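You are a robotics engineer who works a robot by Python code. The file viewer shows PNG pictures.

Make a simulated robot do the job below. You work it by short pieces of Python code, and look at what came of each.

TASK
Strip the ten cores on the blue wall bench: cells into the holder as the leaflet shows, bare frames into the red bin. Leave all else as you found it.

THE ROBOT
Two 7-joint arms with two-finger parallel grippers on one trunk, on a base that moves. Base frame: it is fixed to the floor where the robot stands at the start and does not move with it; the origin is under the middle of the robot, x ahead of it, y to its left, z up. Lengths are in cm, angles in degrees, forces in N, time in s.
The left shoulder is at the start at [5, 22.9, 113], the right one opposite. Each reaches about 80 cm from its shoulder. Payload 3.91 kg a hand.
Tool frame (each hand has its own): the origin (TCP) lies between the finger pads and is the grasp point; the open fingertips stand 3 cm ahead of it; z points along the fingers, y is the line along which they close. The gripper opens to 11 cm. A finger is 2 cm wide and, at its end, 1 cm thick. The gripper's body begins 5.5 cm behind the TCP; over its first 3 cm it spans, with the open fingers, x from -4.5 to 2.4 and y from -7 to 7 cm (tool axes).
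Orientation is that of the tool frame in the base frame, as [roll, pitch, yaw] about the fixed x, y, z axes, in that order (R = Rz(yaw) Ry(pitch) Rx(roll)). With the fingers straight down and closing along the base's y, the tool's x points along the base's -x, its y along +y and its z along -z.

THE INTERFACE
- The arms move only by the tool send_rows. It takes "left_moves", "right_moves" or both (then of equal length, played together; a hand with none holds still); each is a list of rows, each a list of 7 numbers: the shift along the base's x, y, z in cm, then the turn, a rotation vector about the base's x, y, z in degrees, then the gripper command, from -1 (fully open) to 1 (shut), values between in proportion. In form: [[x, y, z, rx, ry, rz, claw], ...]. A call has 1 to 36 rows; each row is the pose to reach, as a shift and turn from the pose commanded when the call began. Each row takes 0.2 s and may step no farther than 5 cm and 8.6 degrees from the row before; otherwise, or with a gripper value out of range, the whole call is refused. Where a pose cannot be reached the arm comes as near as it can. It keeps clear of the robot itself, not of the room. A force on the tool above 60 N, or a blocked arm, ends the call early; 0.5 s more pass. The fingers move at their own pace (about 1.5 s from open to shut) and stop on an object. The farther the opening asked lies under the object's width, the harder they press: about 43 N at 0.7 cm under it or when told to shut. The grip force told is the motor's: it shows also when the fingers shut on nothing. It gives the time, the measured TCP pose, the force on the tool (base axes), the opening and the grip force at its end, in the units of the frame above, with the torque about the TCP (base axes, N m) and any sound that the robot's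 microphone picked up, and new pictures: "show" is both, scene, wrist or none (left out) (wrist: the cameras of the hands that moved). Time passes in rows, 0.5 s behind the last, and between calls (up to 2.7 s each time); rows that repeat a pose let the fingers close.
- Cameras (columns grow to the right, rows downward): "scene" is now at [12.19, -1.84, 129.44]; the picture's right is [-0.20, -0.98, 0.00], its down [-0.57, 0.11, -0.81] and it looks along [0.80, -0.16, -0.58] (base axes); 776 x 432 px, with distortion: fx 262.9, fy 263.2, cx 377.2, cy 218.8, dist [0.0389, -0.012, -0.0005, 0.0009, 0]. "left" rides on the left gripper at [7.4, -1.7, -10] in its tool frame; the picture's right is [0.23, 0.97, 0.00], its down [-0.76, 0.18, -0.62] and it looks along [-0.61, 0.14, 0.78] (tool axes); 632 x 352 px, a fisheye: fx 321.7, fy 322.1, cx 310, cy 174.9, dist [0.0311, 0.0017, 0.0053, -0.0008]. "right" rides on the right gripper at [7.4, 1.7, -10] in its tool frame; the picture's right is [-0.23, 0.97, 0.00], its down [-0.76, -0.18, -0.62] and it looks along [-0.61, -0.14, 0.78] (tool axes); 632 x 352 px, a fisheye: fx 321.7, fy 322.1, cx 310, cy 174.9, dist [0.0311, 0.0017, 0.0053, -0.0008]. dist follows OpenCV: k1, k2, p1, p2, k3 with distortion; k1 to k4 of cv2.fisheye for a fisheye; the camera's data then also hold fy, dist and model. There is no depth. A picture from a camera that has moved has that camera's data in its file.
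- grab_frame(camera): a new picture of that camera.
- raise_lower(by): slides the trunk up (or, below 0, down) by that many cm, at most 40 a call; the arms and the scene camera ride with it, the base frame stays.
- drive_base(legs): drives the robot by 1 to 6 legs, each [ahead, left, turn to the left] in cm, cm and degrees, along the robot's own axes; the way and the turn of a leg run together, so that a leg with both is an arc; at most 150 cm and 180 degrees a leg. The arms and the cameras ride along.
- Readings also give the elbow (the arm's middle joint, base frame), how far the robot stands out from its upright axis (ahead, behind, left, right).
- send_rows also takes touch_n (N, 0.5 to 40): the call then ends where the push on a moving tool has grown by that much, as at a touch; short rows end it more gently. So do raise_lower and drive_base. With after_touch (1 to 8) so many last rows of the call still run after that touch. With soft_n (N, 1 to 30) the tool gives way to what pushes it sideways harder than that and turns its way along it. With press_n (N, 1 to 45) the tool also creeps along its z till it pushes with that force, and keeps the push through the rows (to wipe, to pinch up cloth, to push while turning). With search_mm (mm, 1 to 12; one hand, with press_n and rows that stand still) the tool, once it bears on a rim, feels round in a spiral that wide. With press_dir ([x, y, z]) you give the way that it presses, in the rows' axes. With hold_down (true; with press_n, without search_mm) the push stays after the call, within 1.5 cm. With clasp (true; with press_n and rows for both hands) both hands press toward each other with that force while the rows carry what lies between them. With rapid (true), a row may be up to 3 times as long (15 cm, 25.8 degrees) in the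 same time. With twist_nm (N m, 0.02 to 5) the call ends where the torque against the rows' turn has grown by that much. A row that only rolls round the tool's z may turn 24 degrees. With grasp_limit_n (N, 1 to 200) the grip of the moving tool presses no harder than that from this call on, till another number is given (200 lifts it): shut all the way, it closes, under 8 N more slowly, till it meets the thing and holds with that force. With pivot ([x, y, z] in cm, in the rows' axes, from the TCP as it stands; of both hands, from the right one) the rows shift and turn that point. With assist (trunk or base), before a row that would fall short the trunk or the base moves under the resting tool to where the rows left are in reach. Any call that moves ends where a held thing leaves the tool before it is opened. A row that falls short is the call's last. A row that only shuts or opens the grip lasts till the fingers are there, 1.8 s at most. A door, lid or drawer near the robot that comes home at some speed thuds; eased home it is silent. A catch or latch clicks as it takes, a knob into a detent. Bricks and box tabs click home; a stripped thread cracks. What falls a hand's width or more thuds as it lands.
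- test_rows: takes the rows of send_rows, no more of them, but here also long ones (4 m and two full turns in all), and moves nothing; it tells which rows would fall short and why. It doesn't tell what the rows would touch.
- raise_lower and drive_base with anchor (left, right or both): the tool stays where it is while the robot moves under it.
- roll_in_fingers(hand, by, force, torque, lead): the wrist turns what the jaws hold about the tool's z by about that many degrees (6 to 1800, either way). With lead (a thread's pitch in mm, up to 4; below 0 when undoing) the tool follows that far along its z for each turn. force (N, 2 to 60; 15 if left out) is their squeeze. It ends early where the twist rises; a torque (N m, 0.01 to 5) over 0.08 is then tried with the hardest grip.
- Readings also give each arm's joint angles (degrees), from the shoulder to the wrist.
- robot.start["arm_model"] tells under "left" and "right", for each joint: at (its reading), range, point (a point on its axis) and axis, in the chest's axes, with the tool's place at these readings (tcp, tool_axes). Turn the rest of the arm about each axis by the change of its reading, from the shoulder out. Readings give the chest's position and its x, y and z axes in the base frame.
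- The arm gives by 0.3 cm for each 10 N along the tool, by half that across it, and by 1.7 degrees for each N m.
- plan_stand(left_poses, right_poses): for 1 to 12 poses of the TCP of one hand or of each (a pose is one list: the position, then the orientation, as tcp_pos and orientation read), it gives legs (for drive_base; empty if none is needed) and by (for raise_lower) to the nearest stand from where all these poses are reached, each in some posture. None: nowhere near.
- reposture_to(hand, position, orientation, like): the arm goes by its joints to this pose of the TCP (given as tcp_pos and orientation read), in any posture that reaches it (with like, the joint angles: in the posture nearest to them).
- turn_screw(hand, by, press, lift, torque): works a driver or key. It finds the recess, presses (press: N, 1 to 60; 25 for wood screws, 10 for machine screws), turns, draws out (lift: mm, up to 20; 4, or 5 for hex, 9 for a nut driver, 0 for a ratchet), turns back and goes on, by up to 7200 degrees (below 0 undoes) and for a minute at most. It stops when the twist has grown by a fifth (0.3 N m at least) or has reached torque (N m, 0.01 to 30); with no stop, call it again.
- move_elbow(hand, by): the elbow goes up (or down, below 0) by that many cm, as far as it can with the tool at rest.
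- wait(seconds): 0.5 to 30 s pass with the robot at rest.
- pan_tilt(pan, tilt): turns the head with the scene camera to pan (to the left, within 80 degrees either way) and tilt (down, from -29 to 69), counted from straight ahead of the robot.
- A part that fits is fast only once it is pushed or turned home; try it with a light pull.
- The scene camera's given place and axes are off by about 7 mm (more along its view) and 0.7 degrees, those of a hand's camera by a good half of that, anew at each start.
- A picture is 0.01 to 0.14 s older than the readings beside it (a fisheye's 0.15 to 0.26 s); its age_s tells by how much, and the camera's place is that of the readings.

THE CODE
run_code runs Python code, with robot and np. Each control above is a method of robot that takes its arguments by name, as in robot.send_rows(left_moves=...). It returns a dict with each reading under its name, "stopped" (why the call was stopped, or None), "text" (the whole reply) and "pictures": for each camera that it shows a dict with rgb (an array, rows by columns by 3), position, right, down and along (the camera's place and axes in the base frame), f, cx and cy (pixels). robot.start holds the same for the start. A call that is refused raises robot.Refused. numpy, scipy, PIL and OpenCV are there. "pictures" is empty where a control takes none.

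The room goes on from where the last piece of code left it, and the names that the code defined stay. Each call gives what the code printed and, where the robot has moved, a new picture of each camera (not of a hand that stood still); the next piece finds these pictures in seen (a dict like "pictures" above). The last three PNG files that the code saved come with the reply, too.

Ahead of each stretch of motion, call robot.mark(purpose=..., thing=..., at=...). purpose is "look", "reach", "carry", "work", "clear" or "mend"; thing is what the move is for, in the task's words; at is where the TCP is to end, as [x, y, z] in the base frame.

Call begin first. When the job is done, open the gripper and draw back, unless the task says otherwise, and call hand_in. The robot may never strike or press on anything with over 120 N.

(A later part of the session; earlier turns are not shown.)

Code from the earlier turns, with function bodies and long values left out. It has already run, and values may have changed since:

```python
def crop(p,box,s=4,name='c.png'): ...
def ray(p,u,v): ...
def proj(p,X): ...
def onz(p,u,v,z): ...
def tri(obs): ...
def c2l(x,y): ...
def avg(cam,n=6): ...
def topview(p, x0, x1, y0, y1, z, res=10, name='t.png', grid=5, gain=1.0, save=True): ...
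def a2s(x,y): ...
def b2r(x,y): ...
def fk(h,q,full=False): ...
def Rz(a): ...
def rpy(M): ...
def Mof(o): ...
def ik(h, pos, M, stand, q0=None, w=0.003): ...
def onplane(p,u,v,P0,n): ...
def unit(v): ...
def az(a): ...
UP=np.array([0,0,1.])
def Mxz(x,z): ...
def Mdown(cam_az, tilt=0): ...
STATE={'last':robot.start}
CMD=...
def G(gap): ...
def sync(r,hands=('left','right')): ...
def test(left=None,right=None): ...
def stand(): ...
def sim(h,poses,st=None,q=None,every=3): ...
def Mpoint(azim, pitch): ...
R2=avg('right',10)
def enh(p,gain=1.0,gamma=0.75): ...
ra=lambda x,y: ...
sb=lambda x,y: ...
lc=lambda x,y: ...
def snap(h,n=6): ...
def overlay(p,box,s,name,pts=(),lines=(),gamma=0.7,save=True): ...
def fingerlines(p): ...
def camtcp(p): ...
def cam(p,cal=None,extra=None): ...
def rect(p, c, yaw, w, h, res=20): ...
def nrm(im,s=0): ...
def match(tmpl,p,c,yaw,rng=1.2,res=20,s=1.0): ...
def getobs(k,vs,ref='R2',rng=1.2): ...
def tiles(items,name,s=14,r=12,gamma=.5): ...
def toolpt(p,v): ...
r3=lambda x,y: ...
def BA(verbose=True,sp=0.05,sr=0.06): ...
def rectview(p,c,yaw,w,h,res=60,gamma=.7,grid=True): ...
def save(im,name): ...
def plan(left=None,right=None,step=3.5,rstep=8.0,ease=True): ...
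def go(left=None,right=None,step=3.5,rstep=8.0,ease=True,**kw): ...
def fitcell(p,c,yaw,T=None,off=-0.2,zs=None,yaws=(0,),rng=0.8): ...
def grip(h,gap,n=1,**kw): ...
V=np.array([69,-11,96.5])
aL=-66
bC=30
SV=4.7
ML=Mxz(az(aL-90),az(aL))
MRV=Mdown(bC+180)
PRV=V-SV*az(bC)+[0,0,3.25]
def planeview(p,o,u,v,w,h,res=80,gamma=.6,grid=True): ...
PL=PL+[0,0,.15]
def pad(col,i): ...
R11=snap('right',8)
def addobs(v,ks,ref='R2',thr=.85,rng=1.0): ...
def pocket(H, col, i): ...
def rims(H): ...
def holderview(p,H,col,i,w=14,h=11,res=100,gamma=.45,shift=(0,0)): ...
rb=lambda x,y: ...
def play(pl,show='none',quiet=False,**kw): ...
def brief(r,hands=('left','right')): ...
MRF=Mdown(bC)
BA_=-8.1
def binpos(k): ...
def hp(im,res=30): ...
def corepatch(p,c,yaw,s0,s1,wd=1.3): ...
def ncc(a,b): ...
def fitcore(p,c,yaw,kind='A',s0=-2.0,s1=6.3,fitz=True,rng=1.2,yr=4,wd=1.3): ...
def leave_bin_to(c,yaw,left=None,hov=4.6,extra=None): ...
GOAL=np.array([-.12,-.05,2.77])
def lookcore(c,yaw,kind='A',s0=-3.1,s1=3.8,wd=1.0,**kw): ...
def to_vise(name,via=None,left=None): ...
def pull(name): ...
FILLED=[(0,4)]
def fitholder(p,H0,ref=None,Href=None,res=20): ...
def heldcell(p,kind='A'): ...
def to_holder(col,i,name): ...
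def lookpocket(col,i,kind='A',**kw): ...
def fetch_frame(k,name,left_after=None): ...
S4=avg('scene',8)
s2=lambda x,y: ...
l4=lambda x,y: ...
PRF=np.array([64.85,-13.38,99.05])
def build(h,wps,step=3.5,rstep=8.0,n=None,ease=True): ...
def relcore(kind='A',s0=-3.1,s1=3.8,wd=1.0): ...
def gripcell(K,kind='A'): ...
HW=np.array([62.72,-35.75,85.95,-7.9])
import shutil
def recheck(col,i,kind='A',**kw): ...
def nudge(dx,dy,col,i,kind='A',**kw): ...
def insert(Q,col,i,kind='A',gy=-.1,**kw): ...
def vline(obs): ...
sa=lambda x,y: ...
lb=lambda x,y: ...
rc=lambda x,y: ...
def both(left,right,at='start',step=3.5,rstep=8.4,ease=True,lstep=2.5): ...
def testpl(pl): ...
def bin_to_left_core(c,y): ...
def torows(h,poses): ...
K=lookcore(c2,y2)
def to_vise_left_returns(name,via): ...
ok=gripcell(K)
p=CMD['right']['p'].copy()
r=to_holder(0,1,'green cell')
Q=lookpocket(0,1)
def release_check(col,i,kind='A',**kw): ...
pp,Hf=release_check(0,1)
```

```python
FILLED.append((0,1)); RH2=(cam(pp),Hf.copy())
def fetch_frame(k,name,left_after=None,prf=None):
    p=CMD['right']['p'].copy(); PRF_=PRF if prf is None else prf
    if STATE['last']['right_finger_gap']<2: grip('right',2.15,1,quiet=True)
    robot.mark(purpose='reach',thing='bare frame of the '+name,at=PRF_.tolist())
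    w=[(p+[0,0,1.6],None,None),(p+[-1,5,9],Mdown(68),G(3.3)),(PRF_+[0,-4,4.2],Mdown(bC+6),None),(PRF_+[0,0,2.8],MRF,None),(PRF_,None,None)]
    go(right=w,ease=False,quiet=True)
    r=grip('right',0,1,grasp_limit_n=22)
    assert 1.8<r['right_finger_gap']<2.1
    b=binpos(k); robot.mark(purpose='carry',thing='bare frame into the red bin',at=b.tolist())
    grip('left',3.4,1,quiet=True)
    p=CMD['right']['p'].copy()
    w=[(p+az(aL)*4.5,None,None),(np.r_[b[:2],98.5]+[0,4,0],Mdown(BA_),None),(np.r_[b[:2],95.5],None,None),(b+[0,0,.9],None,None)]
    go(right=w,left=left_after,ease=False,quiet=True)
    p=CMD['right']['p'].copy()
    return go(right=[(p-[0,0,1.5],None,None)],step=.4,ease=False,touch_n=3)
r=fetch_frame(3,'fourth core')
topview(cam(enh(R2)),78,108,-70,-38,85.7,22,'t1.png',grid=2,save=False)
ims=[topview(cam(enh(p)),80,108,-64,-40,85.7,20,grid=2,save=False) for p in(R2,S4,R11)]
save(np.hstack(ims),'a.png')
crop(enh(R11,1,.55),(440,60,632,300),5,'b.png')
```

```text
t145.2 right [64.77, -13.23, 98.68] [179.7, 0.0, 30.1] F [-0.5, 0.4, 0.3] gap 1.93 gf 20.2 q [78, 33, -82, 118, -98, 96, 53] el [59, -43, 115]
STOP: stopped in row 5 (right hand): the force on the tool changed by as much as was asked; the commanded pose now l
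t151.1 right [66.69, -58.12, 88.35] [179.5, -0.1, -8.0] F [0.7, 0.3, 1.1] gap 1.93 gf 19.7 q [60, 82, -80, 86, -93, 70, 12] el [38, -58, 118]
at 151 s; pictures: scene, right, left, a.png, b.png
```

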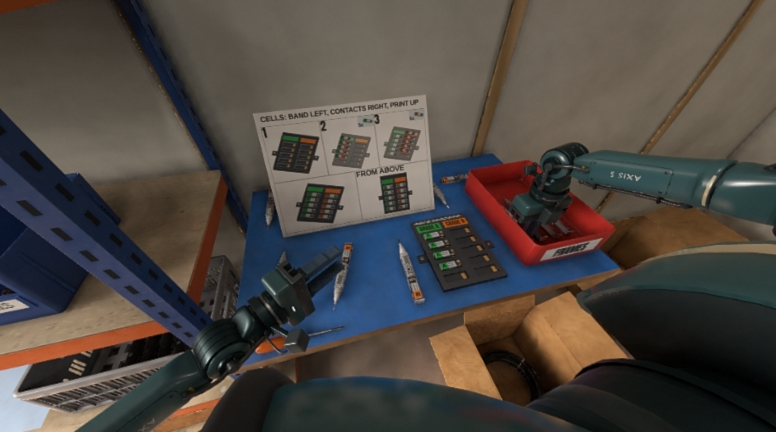

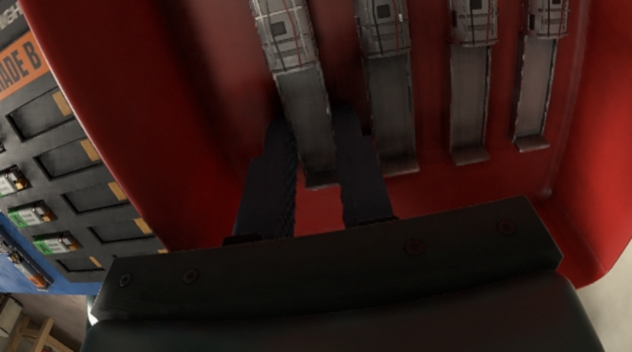

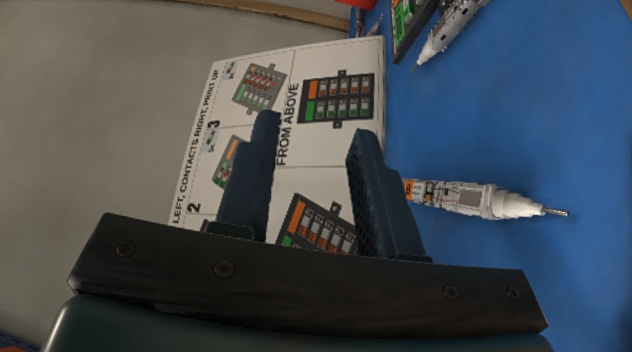

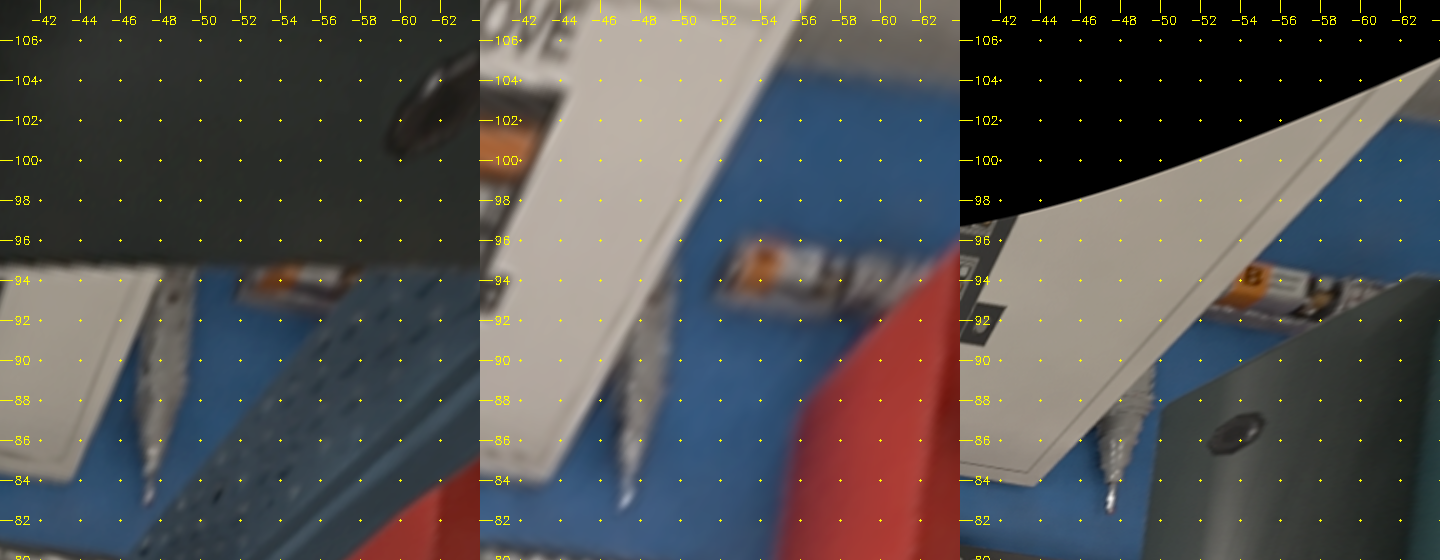

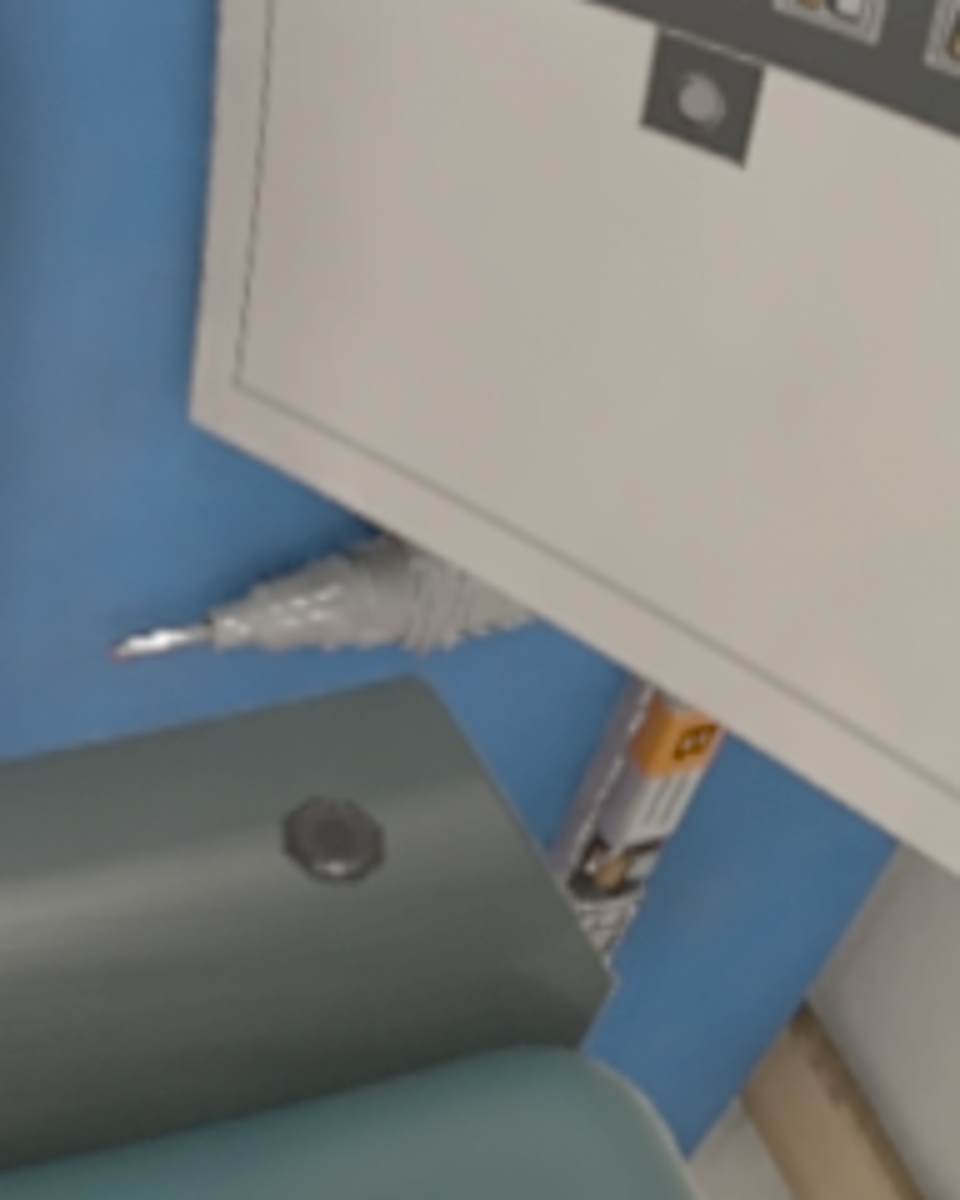

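```python
y9=173.5; c9=np.array([82.8,-47.4,86.1])-az(y9)*14.6; TH=33; SG=8.3
def framegrip(c,yaw,th=TH,s=SG):   # c: grip point on the cell's top; tip's middle level with the frame's middle
    M=Mdown(yaw-180,-th); tip=np.array(c)+az(yaw)*s-[0,0,.5]; return tip-3*M[:,2],M
P9,M9=framegrip(c9,y9); print(c9,P9,rpy(M9))
CV2=V+SV*az(bC); CV2[2]=97.2
PH,MH2=framegrip(CV2,bC+180)
p=CMD['right']['p'].copy()
w=[(np.r_[p[:2],97.],None,None),(P9-9*M9[:,2]+[0,0,2],M9,G(3.4)),(P9-3.5*M9[:,2],None,None)]
w2=[(P9,None,None),(P9+[-2,0,3],None,None),(P9+[-15,1.7,11],None,None),(PH+az(aL)*5,MH2,None),(PH,None,None)]
sim('right',plan(right=w+w2)['right'],every=3); test(right=w+w2)
```

```text
[ 97.31 -49.05  86.1 ] [ 87.44 -47.93  88.12] [180.  -33.   -6.5]
0 [ 66.53 -58.11  90.09] [ 62.  83. -79.  87. -92.  73.  12.] err 0.00 elbow [ 37.84 -57.86 118.04]
3 [ 69.45 -56.16  97.12] [ 68.  84. -74.  92. -94.  79.  16.] err 0.00 elbow [ 37.63 -57.96 118.99]
6 [ 78.1  -50.36  97.48] [  68.   76.  -74.   95. -107.   64.   28.] err 0.00 elbow [ 41.49 -56.98 117.41]
9 [ 84.63 -47.61  93.07] [  64.   65.  -75.   87. -118.   52.   34.] err 0.00 elbow [ 45.99 -54.78 114.43]
12 [ 84.5  -47.81  91.69] [  63.   65.  -76.   86. -119.   50.   35.] err 0.00 elbow [ 45.97 -54.7  114.02]
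15 [ 75.68 -46.65  97.12] [  63.   82.  -74.  111. -120.   55.   43.] err 0.00 elbow [ 38.42 -57.76 118.04]
18 [ 71.07 -39.78  99.14] [  64.   85.  -74.  126. -121.   59.   47.] err 0.00 elbow [ 36.9  -58.06 118.89]
21 [ 68.91 -29.59  99.18] [  64.   75.  -75.  135. -126.   65.   49.] err 0.00 elbow [ 41.64 -56.84 116.64]
24 [ 66.76 -19.39  99.21] [  66.   59.  -77.  138. -129.   72.   51.] err 0.00 elbow [ 48.84 -53.02 113.61]
27 [ 64.53 -13.76  99.22] [  66.   47.  -79.  140. -134.   81.   60.] err 0.00 elbow [ 53.5  -48.71 111.58]
29 [ 64.47 -13.62  99.22] [  66.   46.  -79.  140. -134.   81.   60.] err 0.00 elbow [ 53.61 -48.57 111.52]
every row is in reach
at 151 s; pictures: scene
```

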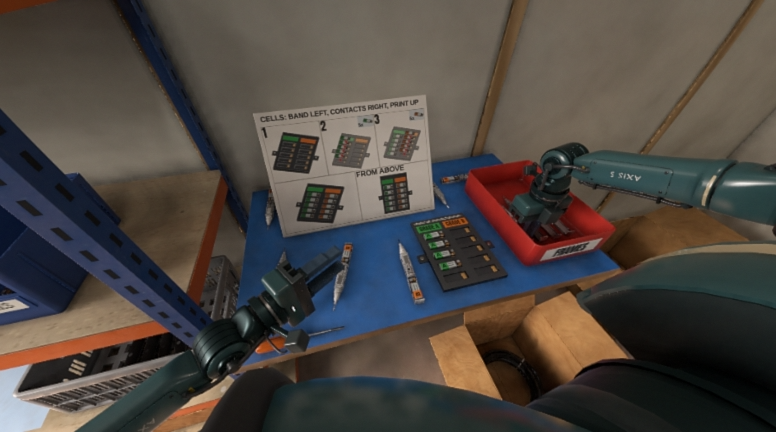

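```python
robot.mark(purpose='reach',thing='frame of the fifth core',at=P9.tolist())
grip('right',2.7,1,quiet=True)
r=go(right=w)
R20=snap('right',8); t,M=camtcp(R20); print(t,CMD['right']['p'])
for a in((-3.1,3.8,1.0),(-2.2,7.5,1.3)):
    print(fitcore(R20,c9,y9,s0=a[0],s1=a[1],wd=a[2]),fitcore(R20,c9,y9,s0=a[0],s1=a[1],wd=a[2],fitz=False))
save(rectview(R20,c9+az(y9)*6,y9,22,12,62),'a.png')
```

```text
t154.7 right [85.64, -47.84, 90.93] [-179.8, -33.0, -6.7] F [-0.3, 0.5, 0.2] gap 3.44 gf 0.0 q [63, 63, -76, 83, -119, 49, 34] el [47, -54, 113]
[ 85.42 -47.92  91.  ] [ 85.56 -47.74  91.03]
(array([ 97.15, -48.94,  85.96]), np.float64(169.41784519220622), np.float64(0.34865760803222656)) (array([ 97.09, -48.94,  86.1 ]), np.float64(169.37443125220722), np.float64(0.34771496057510376))
(array([ 98.57, -48.51,  83.28]), np.float64(175.67263707766625), np.float64(0.41357874870300293)) (array([ 97.41, -48.7 ,  86.1 ]), np.float64(175.44890797637206), np.float64(0.2930130958557129))
at 155 s; pictures: scene, right, a.png
```

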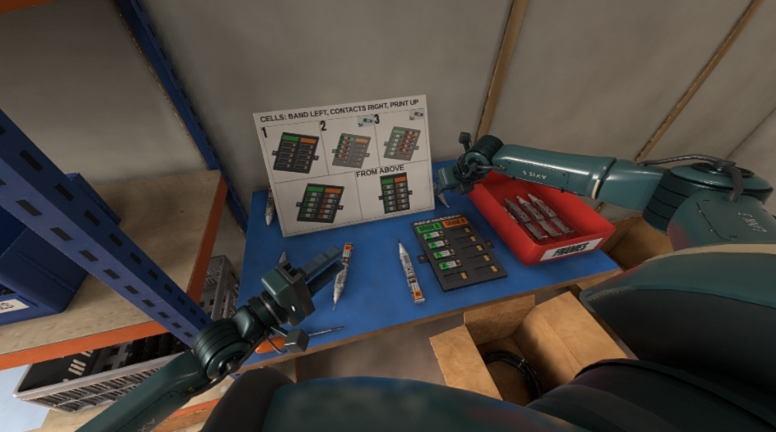

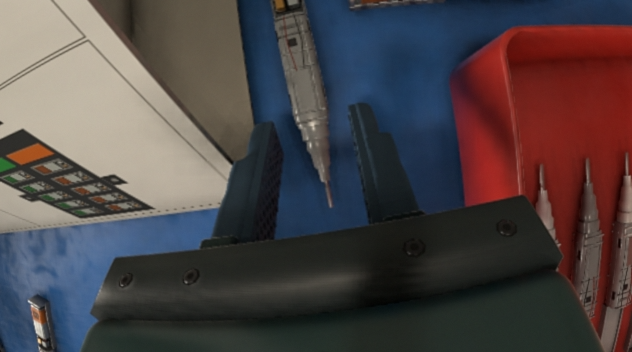

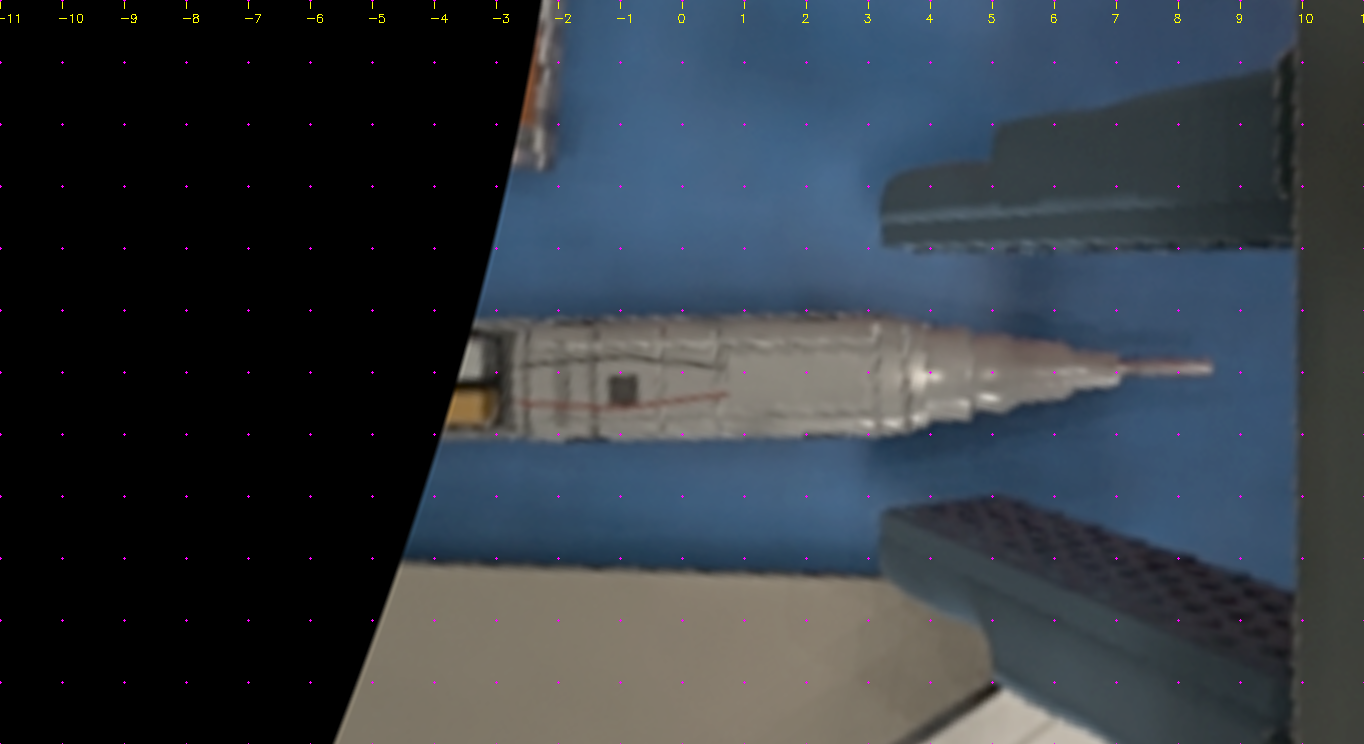

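```python
y9=174.3; c9n=c9+az(173.5)*8.3+az(173.5-90)*.055-az(y9)*(8.3+.15)
P9,M9=framegrip(c9n,y9); P9=P9+(CMD['right']['p']-t)*[1,1,0]*.8
r=go(right=[(P9-2.2*M9[:,2],M9,G(2.8)),(P9-.6*M9[:,2],None,None),(P9-[0,0,.5],None,None)],step=.45,ease=False,touch_n=3)
print(CMD['right']['p']-P9)
r=grip('right',0,1,grasp_limit_n=30)
R21=snap('right',6)
```

```text
STOP: stopped in row 11 (right hand): the force on the tool changed by as much as was asked; the commanded pose now 
t157.5 right [87.62, -47.96, 88.05] [180.0, -33.3, -5.6] F [-0.4, -0.5, 1.3] gap 2.79 gf 0.0 q [61, 58, -76, 74, -118, 45, 30] el [49, -52, 112]
[-0.13  0.01 -0.09]
t158.2 right [87.62, -47.94, 88.06] [180.0, -33.3, -5.6] F [0.2, -0.1, 0.4] gap 1.89 gf 27.6 q [61, 58, -76, 74, -118, 45, 30] el [49, -52, 112]
at 158 s; pictures: scene, right
```

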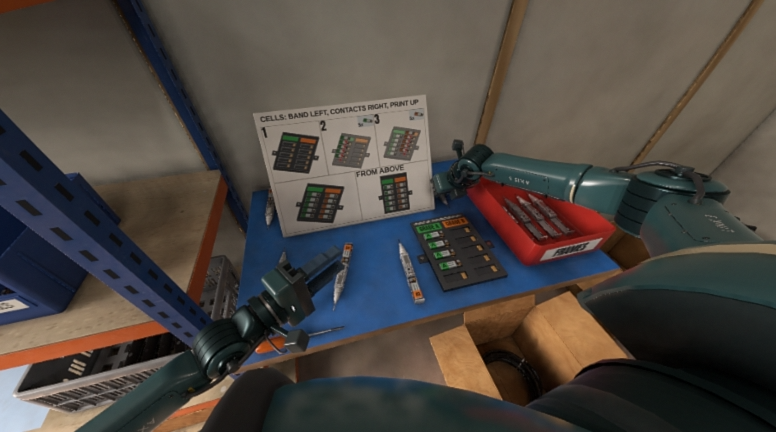

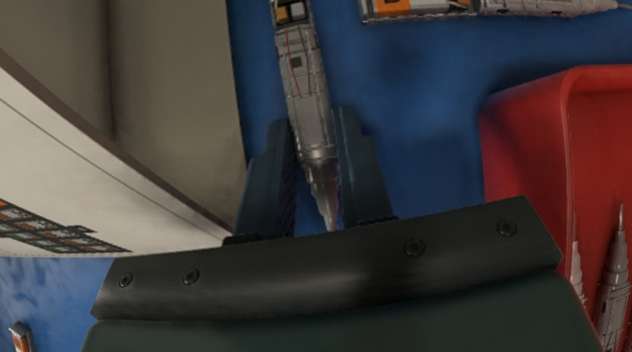

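```python
PH,MH2=framegrip(CV2-[0,0,.2],bC+180,s=8.43)
robot.mark(purpose='carry',thing='fifth core, to the left hand',at=PH.tolist())
p=CMD['right']['p'].copy()
r=go(right=[(p+[-1.2,0,2.2],None,None),(p+[-15,1.4,11],None,None),(PH+az(aL)*4.2,MH2,None)])
L7=snap('left',8); tl,Ml=camtcp(L7)
o=tl+Ml@[0,0,4.2+1.4]
save(np.vstack([planeview(L7,o+az(bC+90)*s,az(bC),-UP,18,4,80) for s in(0,0.9)]),'a.png')
```

```text
t162.1 right [66.11, -17.59, 98.92] [179.8, -33.2, 30.1] F [-0.1, -0.1, -0.8] gap 1.89 gf 28.4 q [65, 55, -77, 139, -131, 75, 53] el [50, -52, 113]
at 162 s; pictures: scene, right, a.png
```

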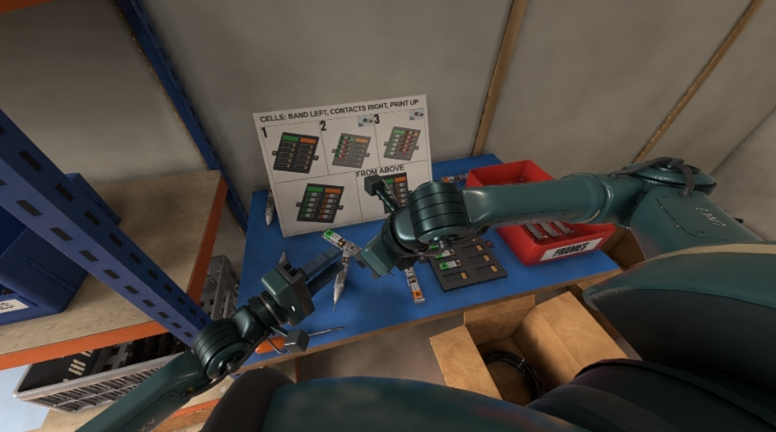

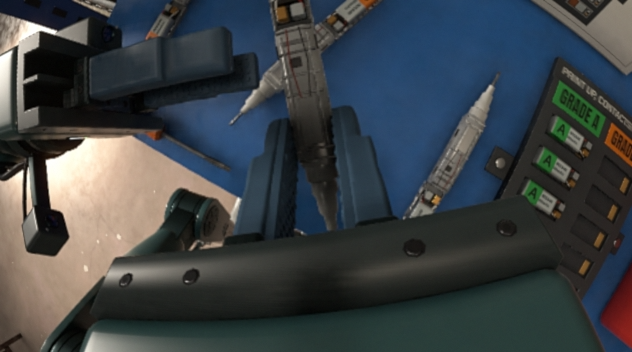

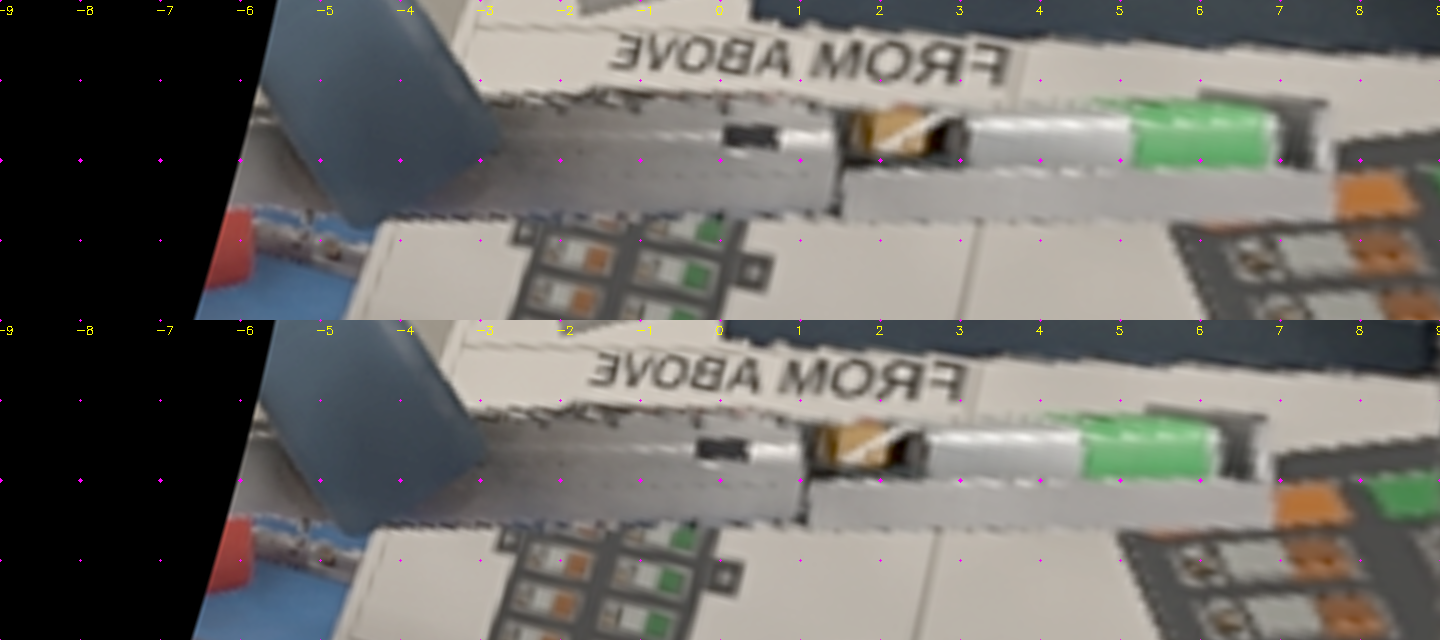

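```python
def handover_to_cell(PH,name,kind='A',c2=None,b=None):
    b=bC if b is None else b; cv=CV2 if c2 is None else c2
    go(right=[(PH,None,None)],step=2.5,ease=False,quiet=True)
    r=grip('left',0,1,grasp_limit_n=40); assert 1.25<r['left_finger_gap']<1.55
    robot.mark(purpose='reach',thing=name,at=(cv+[0,0,2.6]).tolist())
    grip('right',2.9,1,quiet=True); c=CMD['right']; p=c['p'].copy()
    w=[(p-3*c['M'][:,2],None,None),(np.r_[(cv-az(b)*6.5)[:2],cv[2]+7],Mdown(b,-18),None),(cv+[0,0,6.3]-az(b)*1,Mdown(b),G(2.8)),(cv+[0,0,4.6],None,None)]
    test(right=w); r=go(right=w)
    return lookcore(cv-[0,0,.15],b-180,kind)
K=handover_to_cell(PH+az(bC)*.3-[0,0,.13],'green cell of the fifth core')
```

```text
t163.9 left [68.37, -9.68, 96.59] [-90.1, 0.0, -155.8] F [0.2, 0.7, -0.2] gap 1.4 gf 43.0 q [30, 35, -67, 111, -133, 1, -96] el [47, 35, 98]
every row is in reach
t166.7 right [73.06, -8.53, 101.89] [179.8, 0.0, 30.1] F [0.3, 0.5, -0.1] gap 2.9 gf 0.0 q [82, 20, -80, 94, -97, 98, 43] el [62, -36, 117]
core [72.84 -8.86 96.89] yaw -151.00 score 0.81 tool [-0.23 -0.06  5.09] dyaw -1.20 cmd [ 73.07  -8.63 101.82]
at 167 s; pictures: scene, right, left, a.png
```

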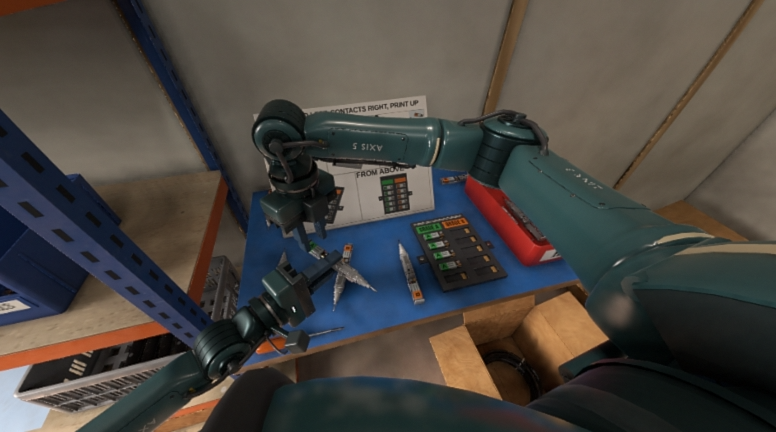

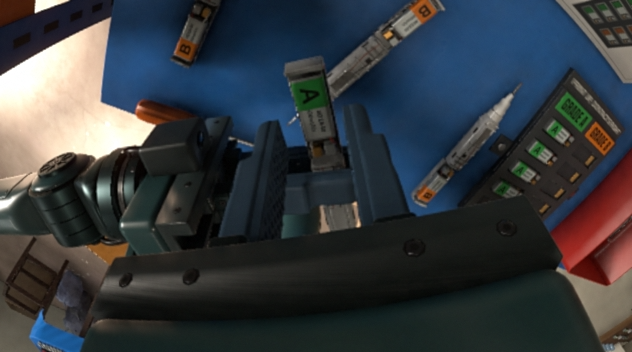

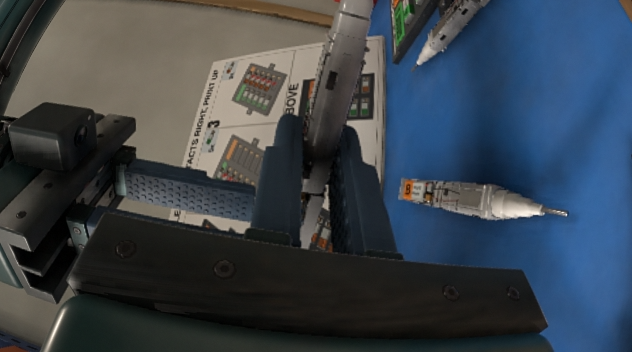

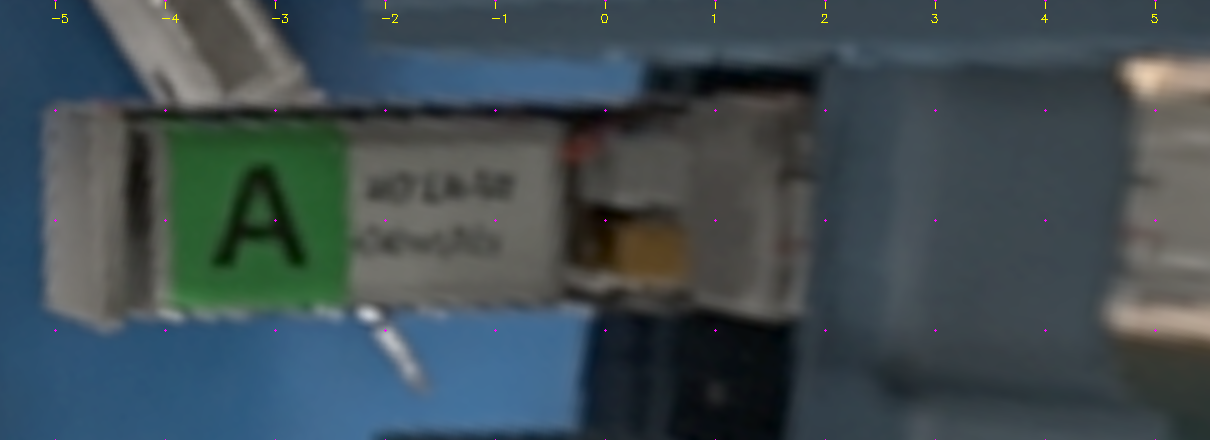

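```python
def gripcell(K,kind='A',s0=-3.1,s1=3.8):
    c=CMD['right']; Mn=Rz(K['dy'])@c['M']; pn=c['p']+c['M']@K['rel']-Mn@(GOAL+[0,0,.2])
    go(right=[(pn+[0,0,.8],Mn,None),(pn,None,G(2.45))],step=1.0,quiet=True)
    rel,sc=relcore(kind,s0,s1); print('before closing',rel,round(sc,2))
    c=CMD['right']; d=c['M']@(rel-GOAL-[0,0,.04]); assert sc>.75 and np.abs(d).max()<.6
    r=play({'right':[(c['p']+d,c['M'].copy(),c['g']),(c['p']+d,c['M'].copy(),1.0)]},grasp_limit_n=22)
    print('gripped',relcore(kind,s0,s1,wd=.8))
    return 1.45<r['right_finger_gap']<1.65
K=lookcore(K['c'],-150,s0=-2.2,s1=2.8,wd=1.3); K['dy']=-.2
ok=gripcell(K,s0=-2.2,s1=2.8); assert ok
PC9=CMD['right']['p'].copy(); MC9=CMD['right']['M'].copy()
robot.mark(purpose='work',thing='green cell, pulled out of its frame',at=(PC9+[0,0,2.5]).tolist())
r=go(right=[(PC9+[0,0,2.5],None,None)],step=.3,ease=False)
assert 'pop' in r['text'] and 1.45<r['right_finger_gap']<1.65
def to_holder2(col,i,name):
    ph=pocket(HW,col,i)-az(HW[3]-90)*.28; ph[2]=90.4
    robot.mark(purpose='carry',thing=name+' into the holder',at=[ph[0],ph[1],89.1])
    pr=CMD['right']['p'].copy()
    return go(right=[(pr+az(-55)*8+[0,0,.5],None,None),(ph+[1.2,3,5],Mdown(HW[3]+90-8),None),(ph+[0,0,1.2],Mdown(HW[3]+90),None),(ph,None,None)],rstep=8.4)
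r=to_holder2(0,0,'green cell')
Q=lookpocket(0,0,ref=RH2[0],Href=RH2[1])
```

```text
core [72.83 -8.86 96.88] yaw -151.24 score 0.88 tool [-0.24 -0.06  5.1 ] dyaw -1.44 cmd [ 73.07  -8.63 101.82]
before closing [-0.13  0.02  2.97] 0.88
t169.2 right [72.99, -8.83, 99.66] [180.0, -0.1, 29.8] F [0.0, 0.7, 0.3] gap 1.56 gf 21.0 q [80, 21, -81, 95, -99, 96, 43] el [62, -37, 116]
gripped (array([-0.15, -0.08,  2.73]), np.float64(0.876841127872467))
t171.8 right [73.17, -8.96, 102.11] [180.0, -0.1, 29.8] F [-0.1, 0.5, 0.4] gap 1.55 gf 19.9 q [82, 21, -79, 95, -97, 98, 43] el [62, -37, 117]
  >> heard: pop
t174.9 right [62.77, -35.45, 90.39] [180.0, 0.2, 82.1] F [0.5, -0.3, 0.5] gap 1.55 gf 20.4 q [65, 73, -84, 122, -106, 78, -32] el [42, -57, 116]
holder [ 62.48 -35.89  85.95  -8.26] score 0.97 pocket in tool [-0.28 -0.19  4.53] dyaw -0.35 cell [-0.07 -0.05  2.6 ] 0.95 cmd [ 62.76 -35.47  90.4 ]
at 175 s; pictures: scene, right, a.png
```

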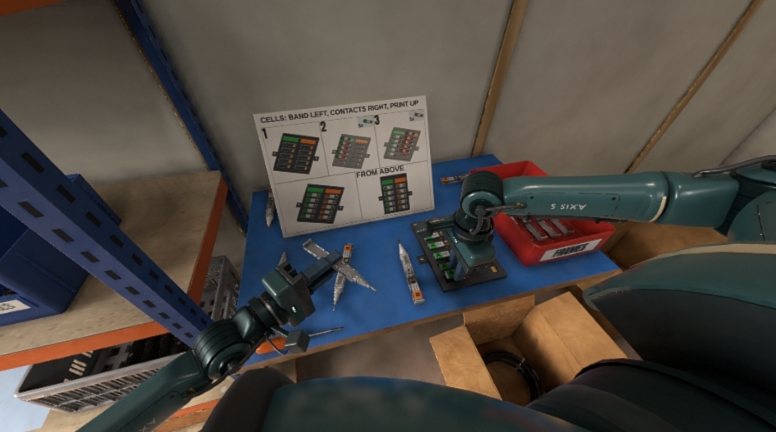

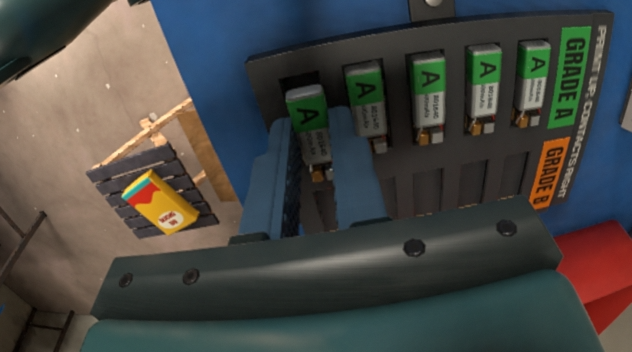

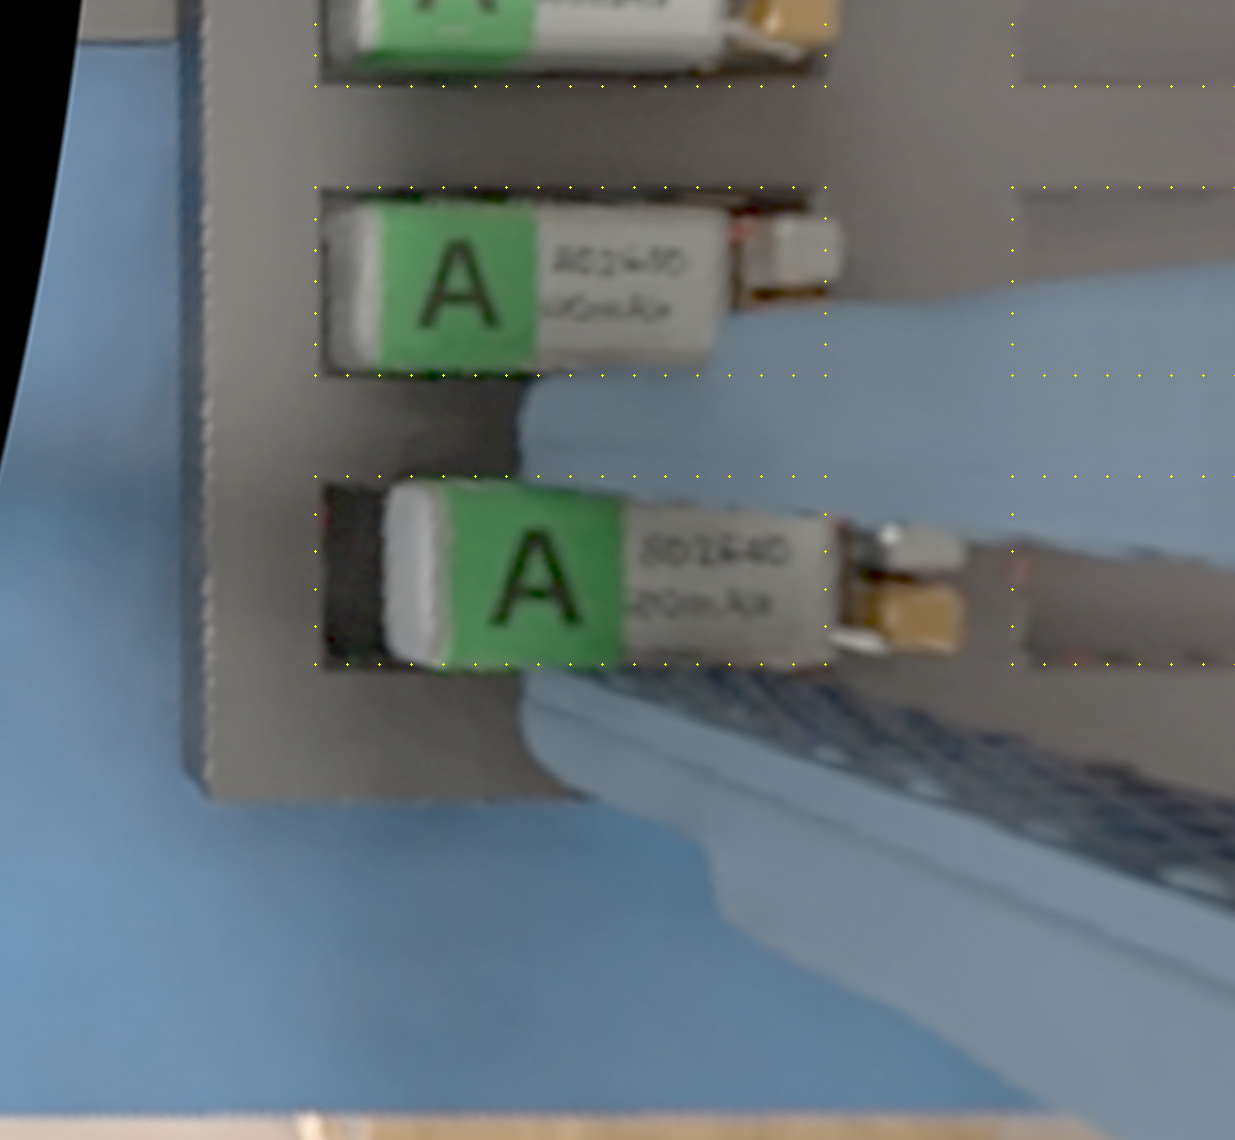

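```python
Q['rel']=Q['rel']+[0,-.05,-.12]
rel=insert(Q,0,0,gy=-.14,ref=RH2[0],Href=RH2[1])
```

```text
shift [-0.1   0.02 -1.31] goal [-0.28 -0.14  3.1 ]
STOP: stopped in row 8 (right hand): the force on the tool changed by as much as was asked; the commanded pose now l
t177.0 right [62.62, -35.54, 89.22] [180.0, 0.2, 82.1] F [-0.5, 0.6, 0.4] gap 1.55 gf 20.3 q [63, 73, -85, 122, -108, 77, -32] el [43, -57, 116]
pocket in tool [-0.21 -0.06  3.22] score 0.95 cell (array([-0.09, -0.06,  2.64]), np.float64(0.9424593448638916))
at 177 s; pictures: scene, right, a.png
```

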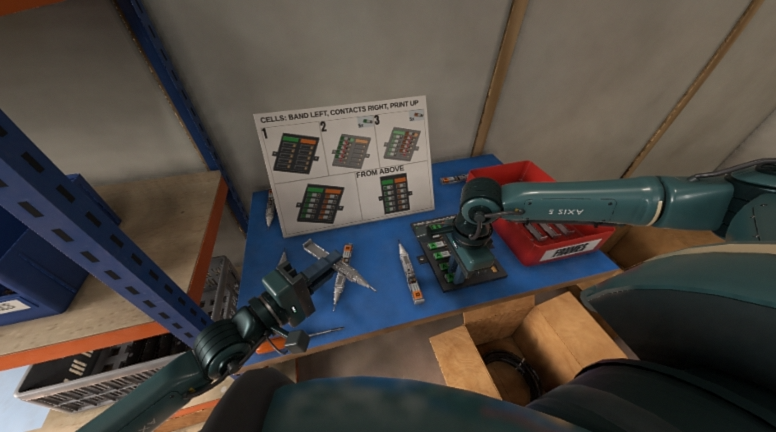

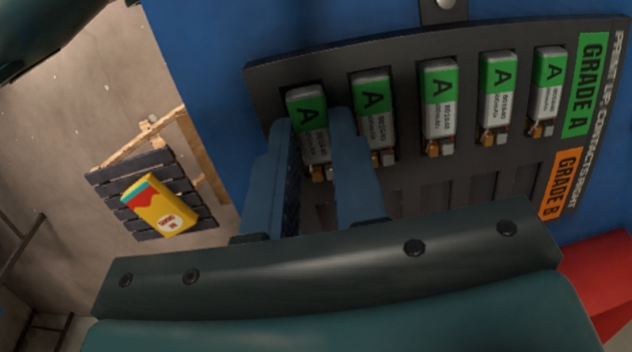

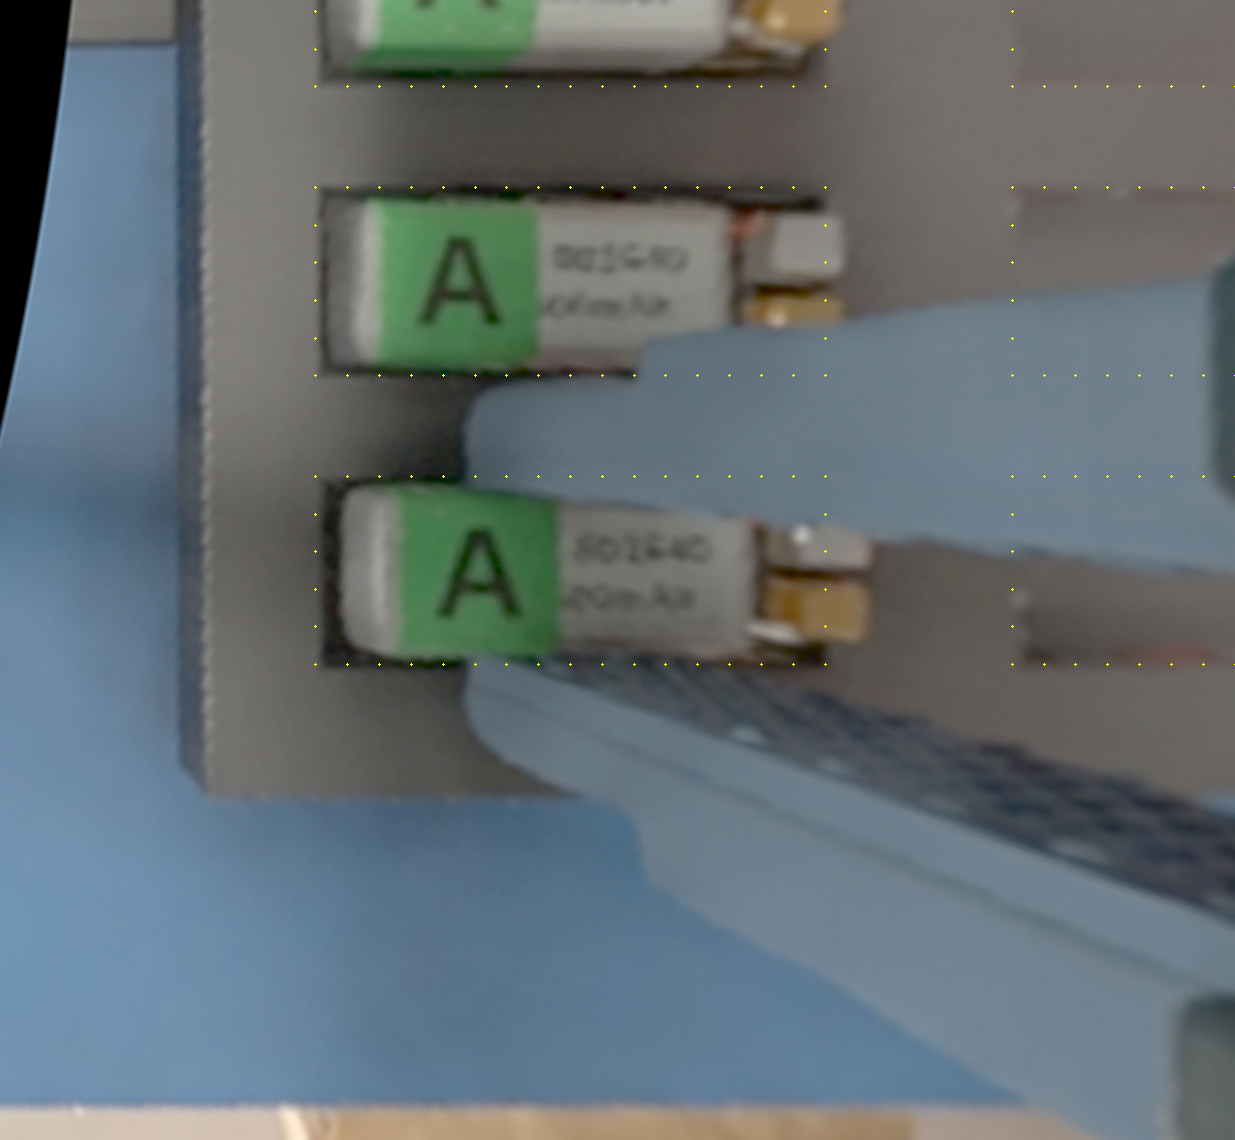

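```python
rel=nudge(.1,-.1,0,0,ref=RH2[0],Href=RH2[1]); shutil.copy('a.png','b.png')
pp,Hf=release_check(0,0,ref=RH2[0],Href=RH2[1])
```

```text
STOP: stopped in row 4 (right hand): the force on the tool changed by as much as was asked; the commanded pose now l
t178.3 right [62.61, -35.21, 89.28] [180.0, 0.2, 82.1] F [0.4, -0.6, 0.1] gap 1.55 gf 20.6 q [63, 73, -85, 122, -108, 77, -31] el [43, -57, 116]
pocket in tool [-0.39  0.07  3.24] score 0.95 cell (array([-0.08, -0.06,  2.62]), np.float64(0.9402340054512024))
(0, 0) cell over holder [-0.3  -0.11  0.43] yaw 0.2 0.92
(0, 1) cell over holder [-0.16  0.12  0.34] yaw 2.0 0.72
at 179 s; pictures: scene, right, b.png, a.png
```

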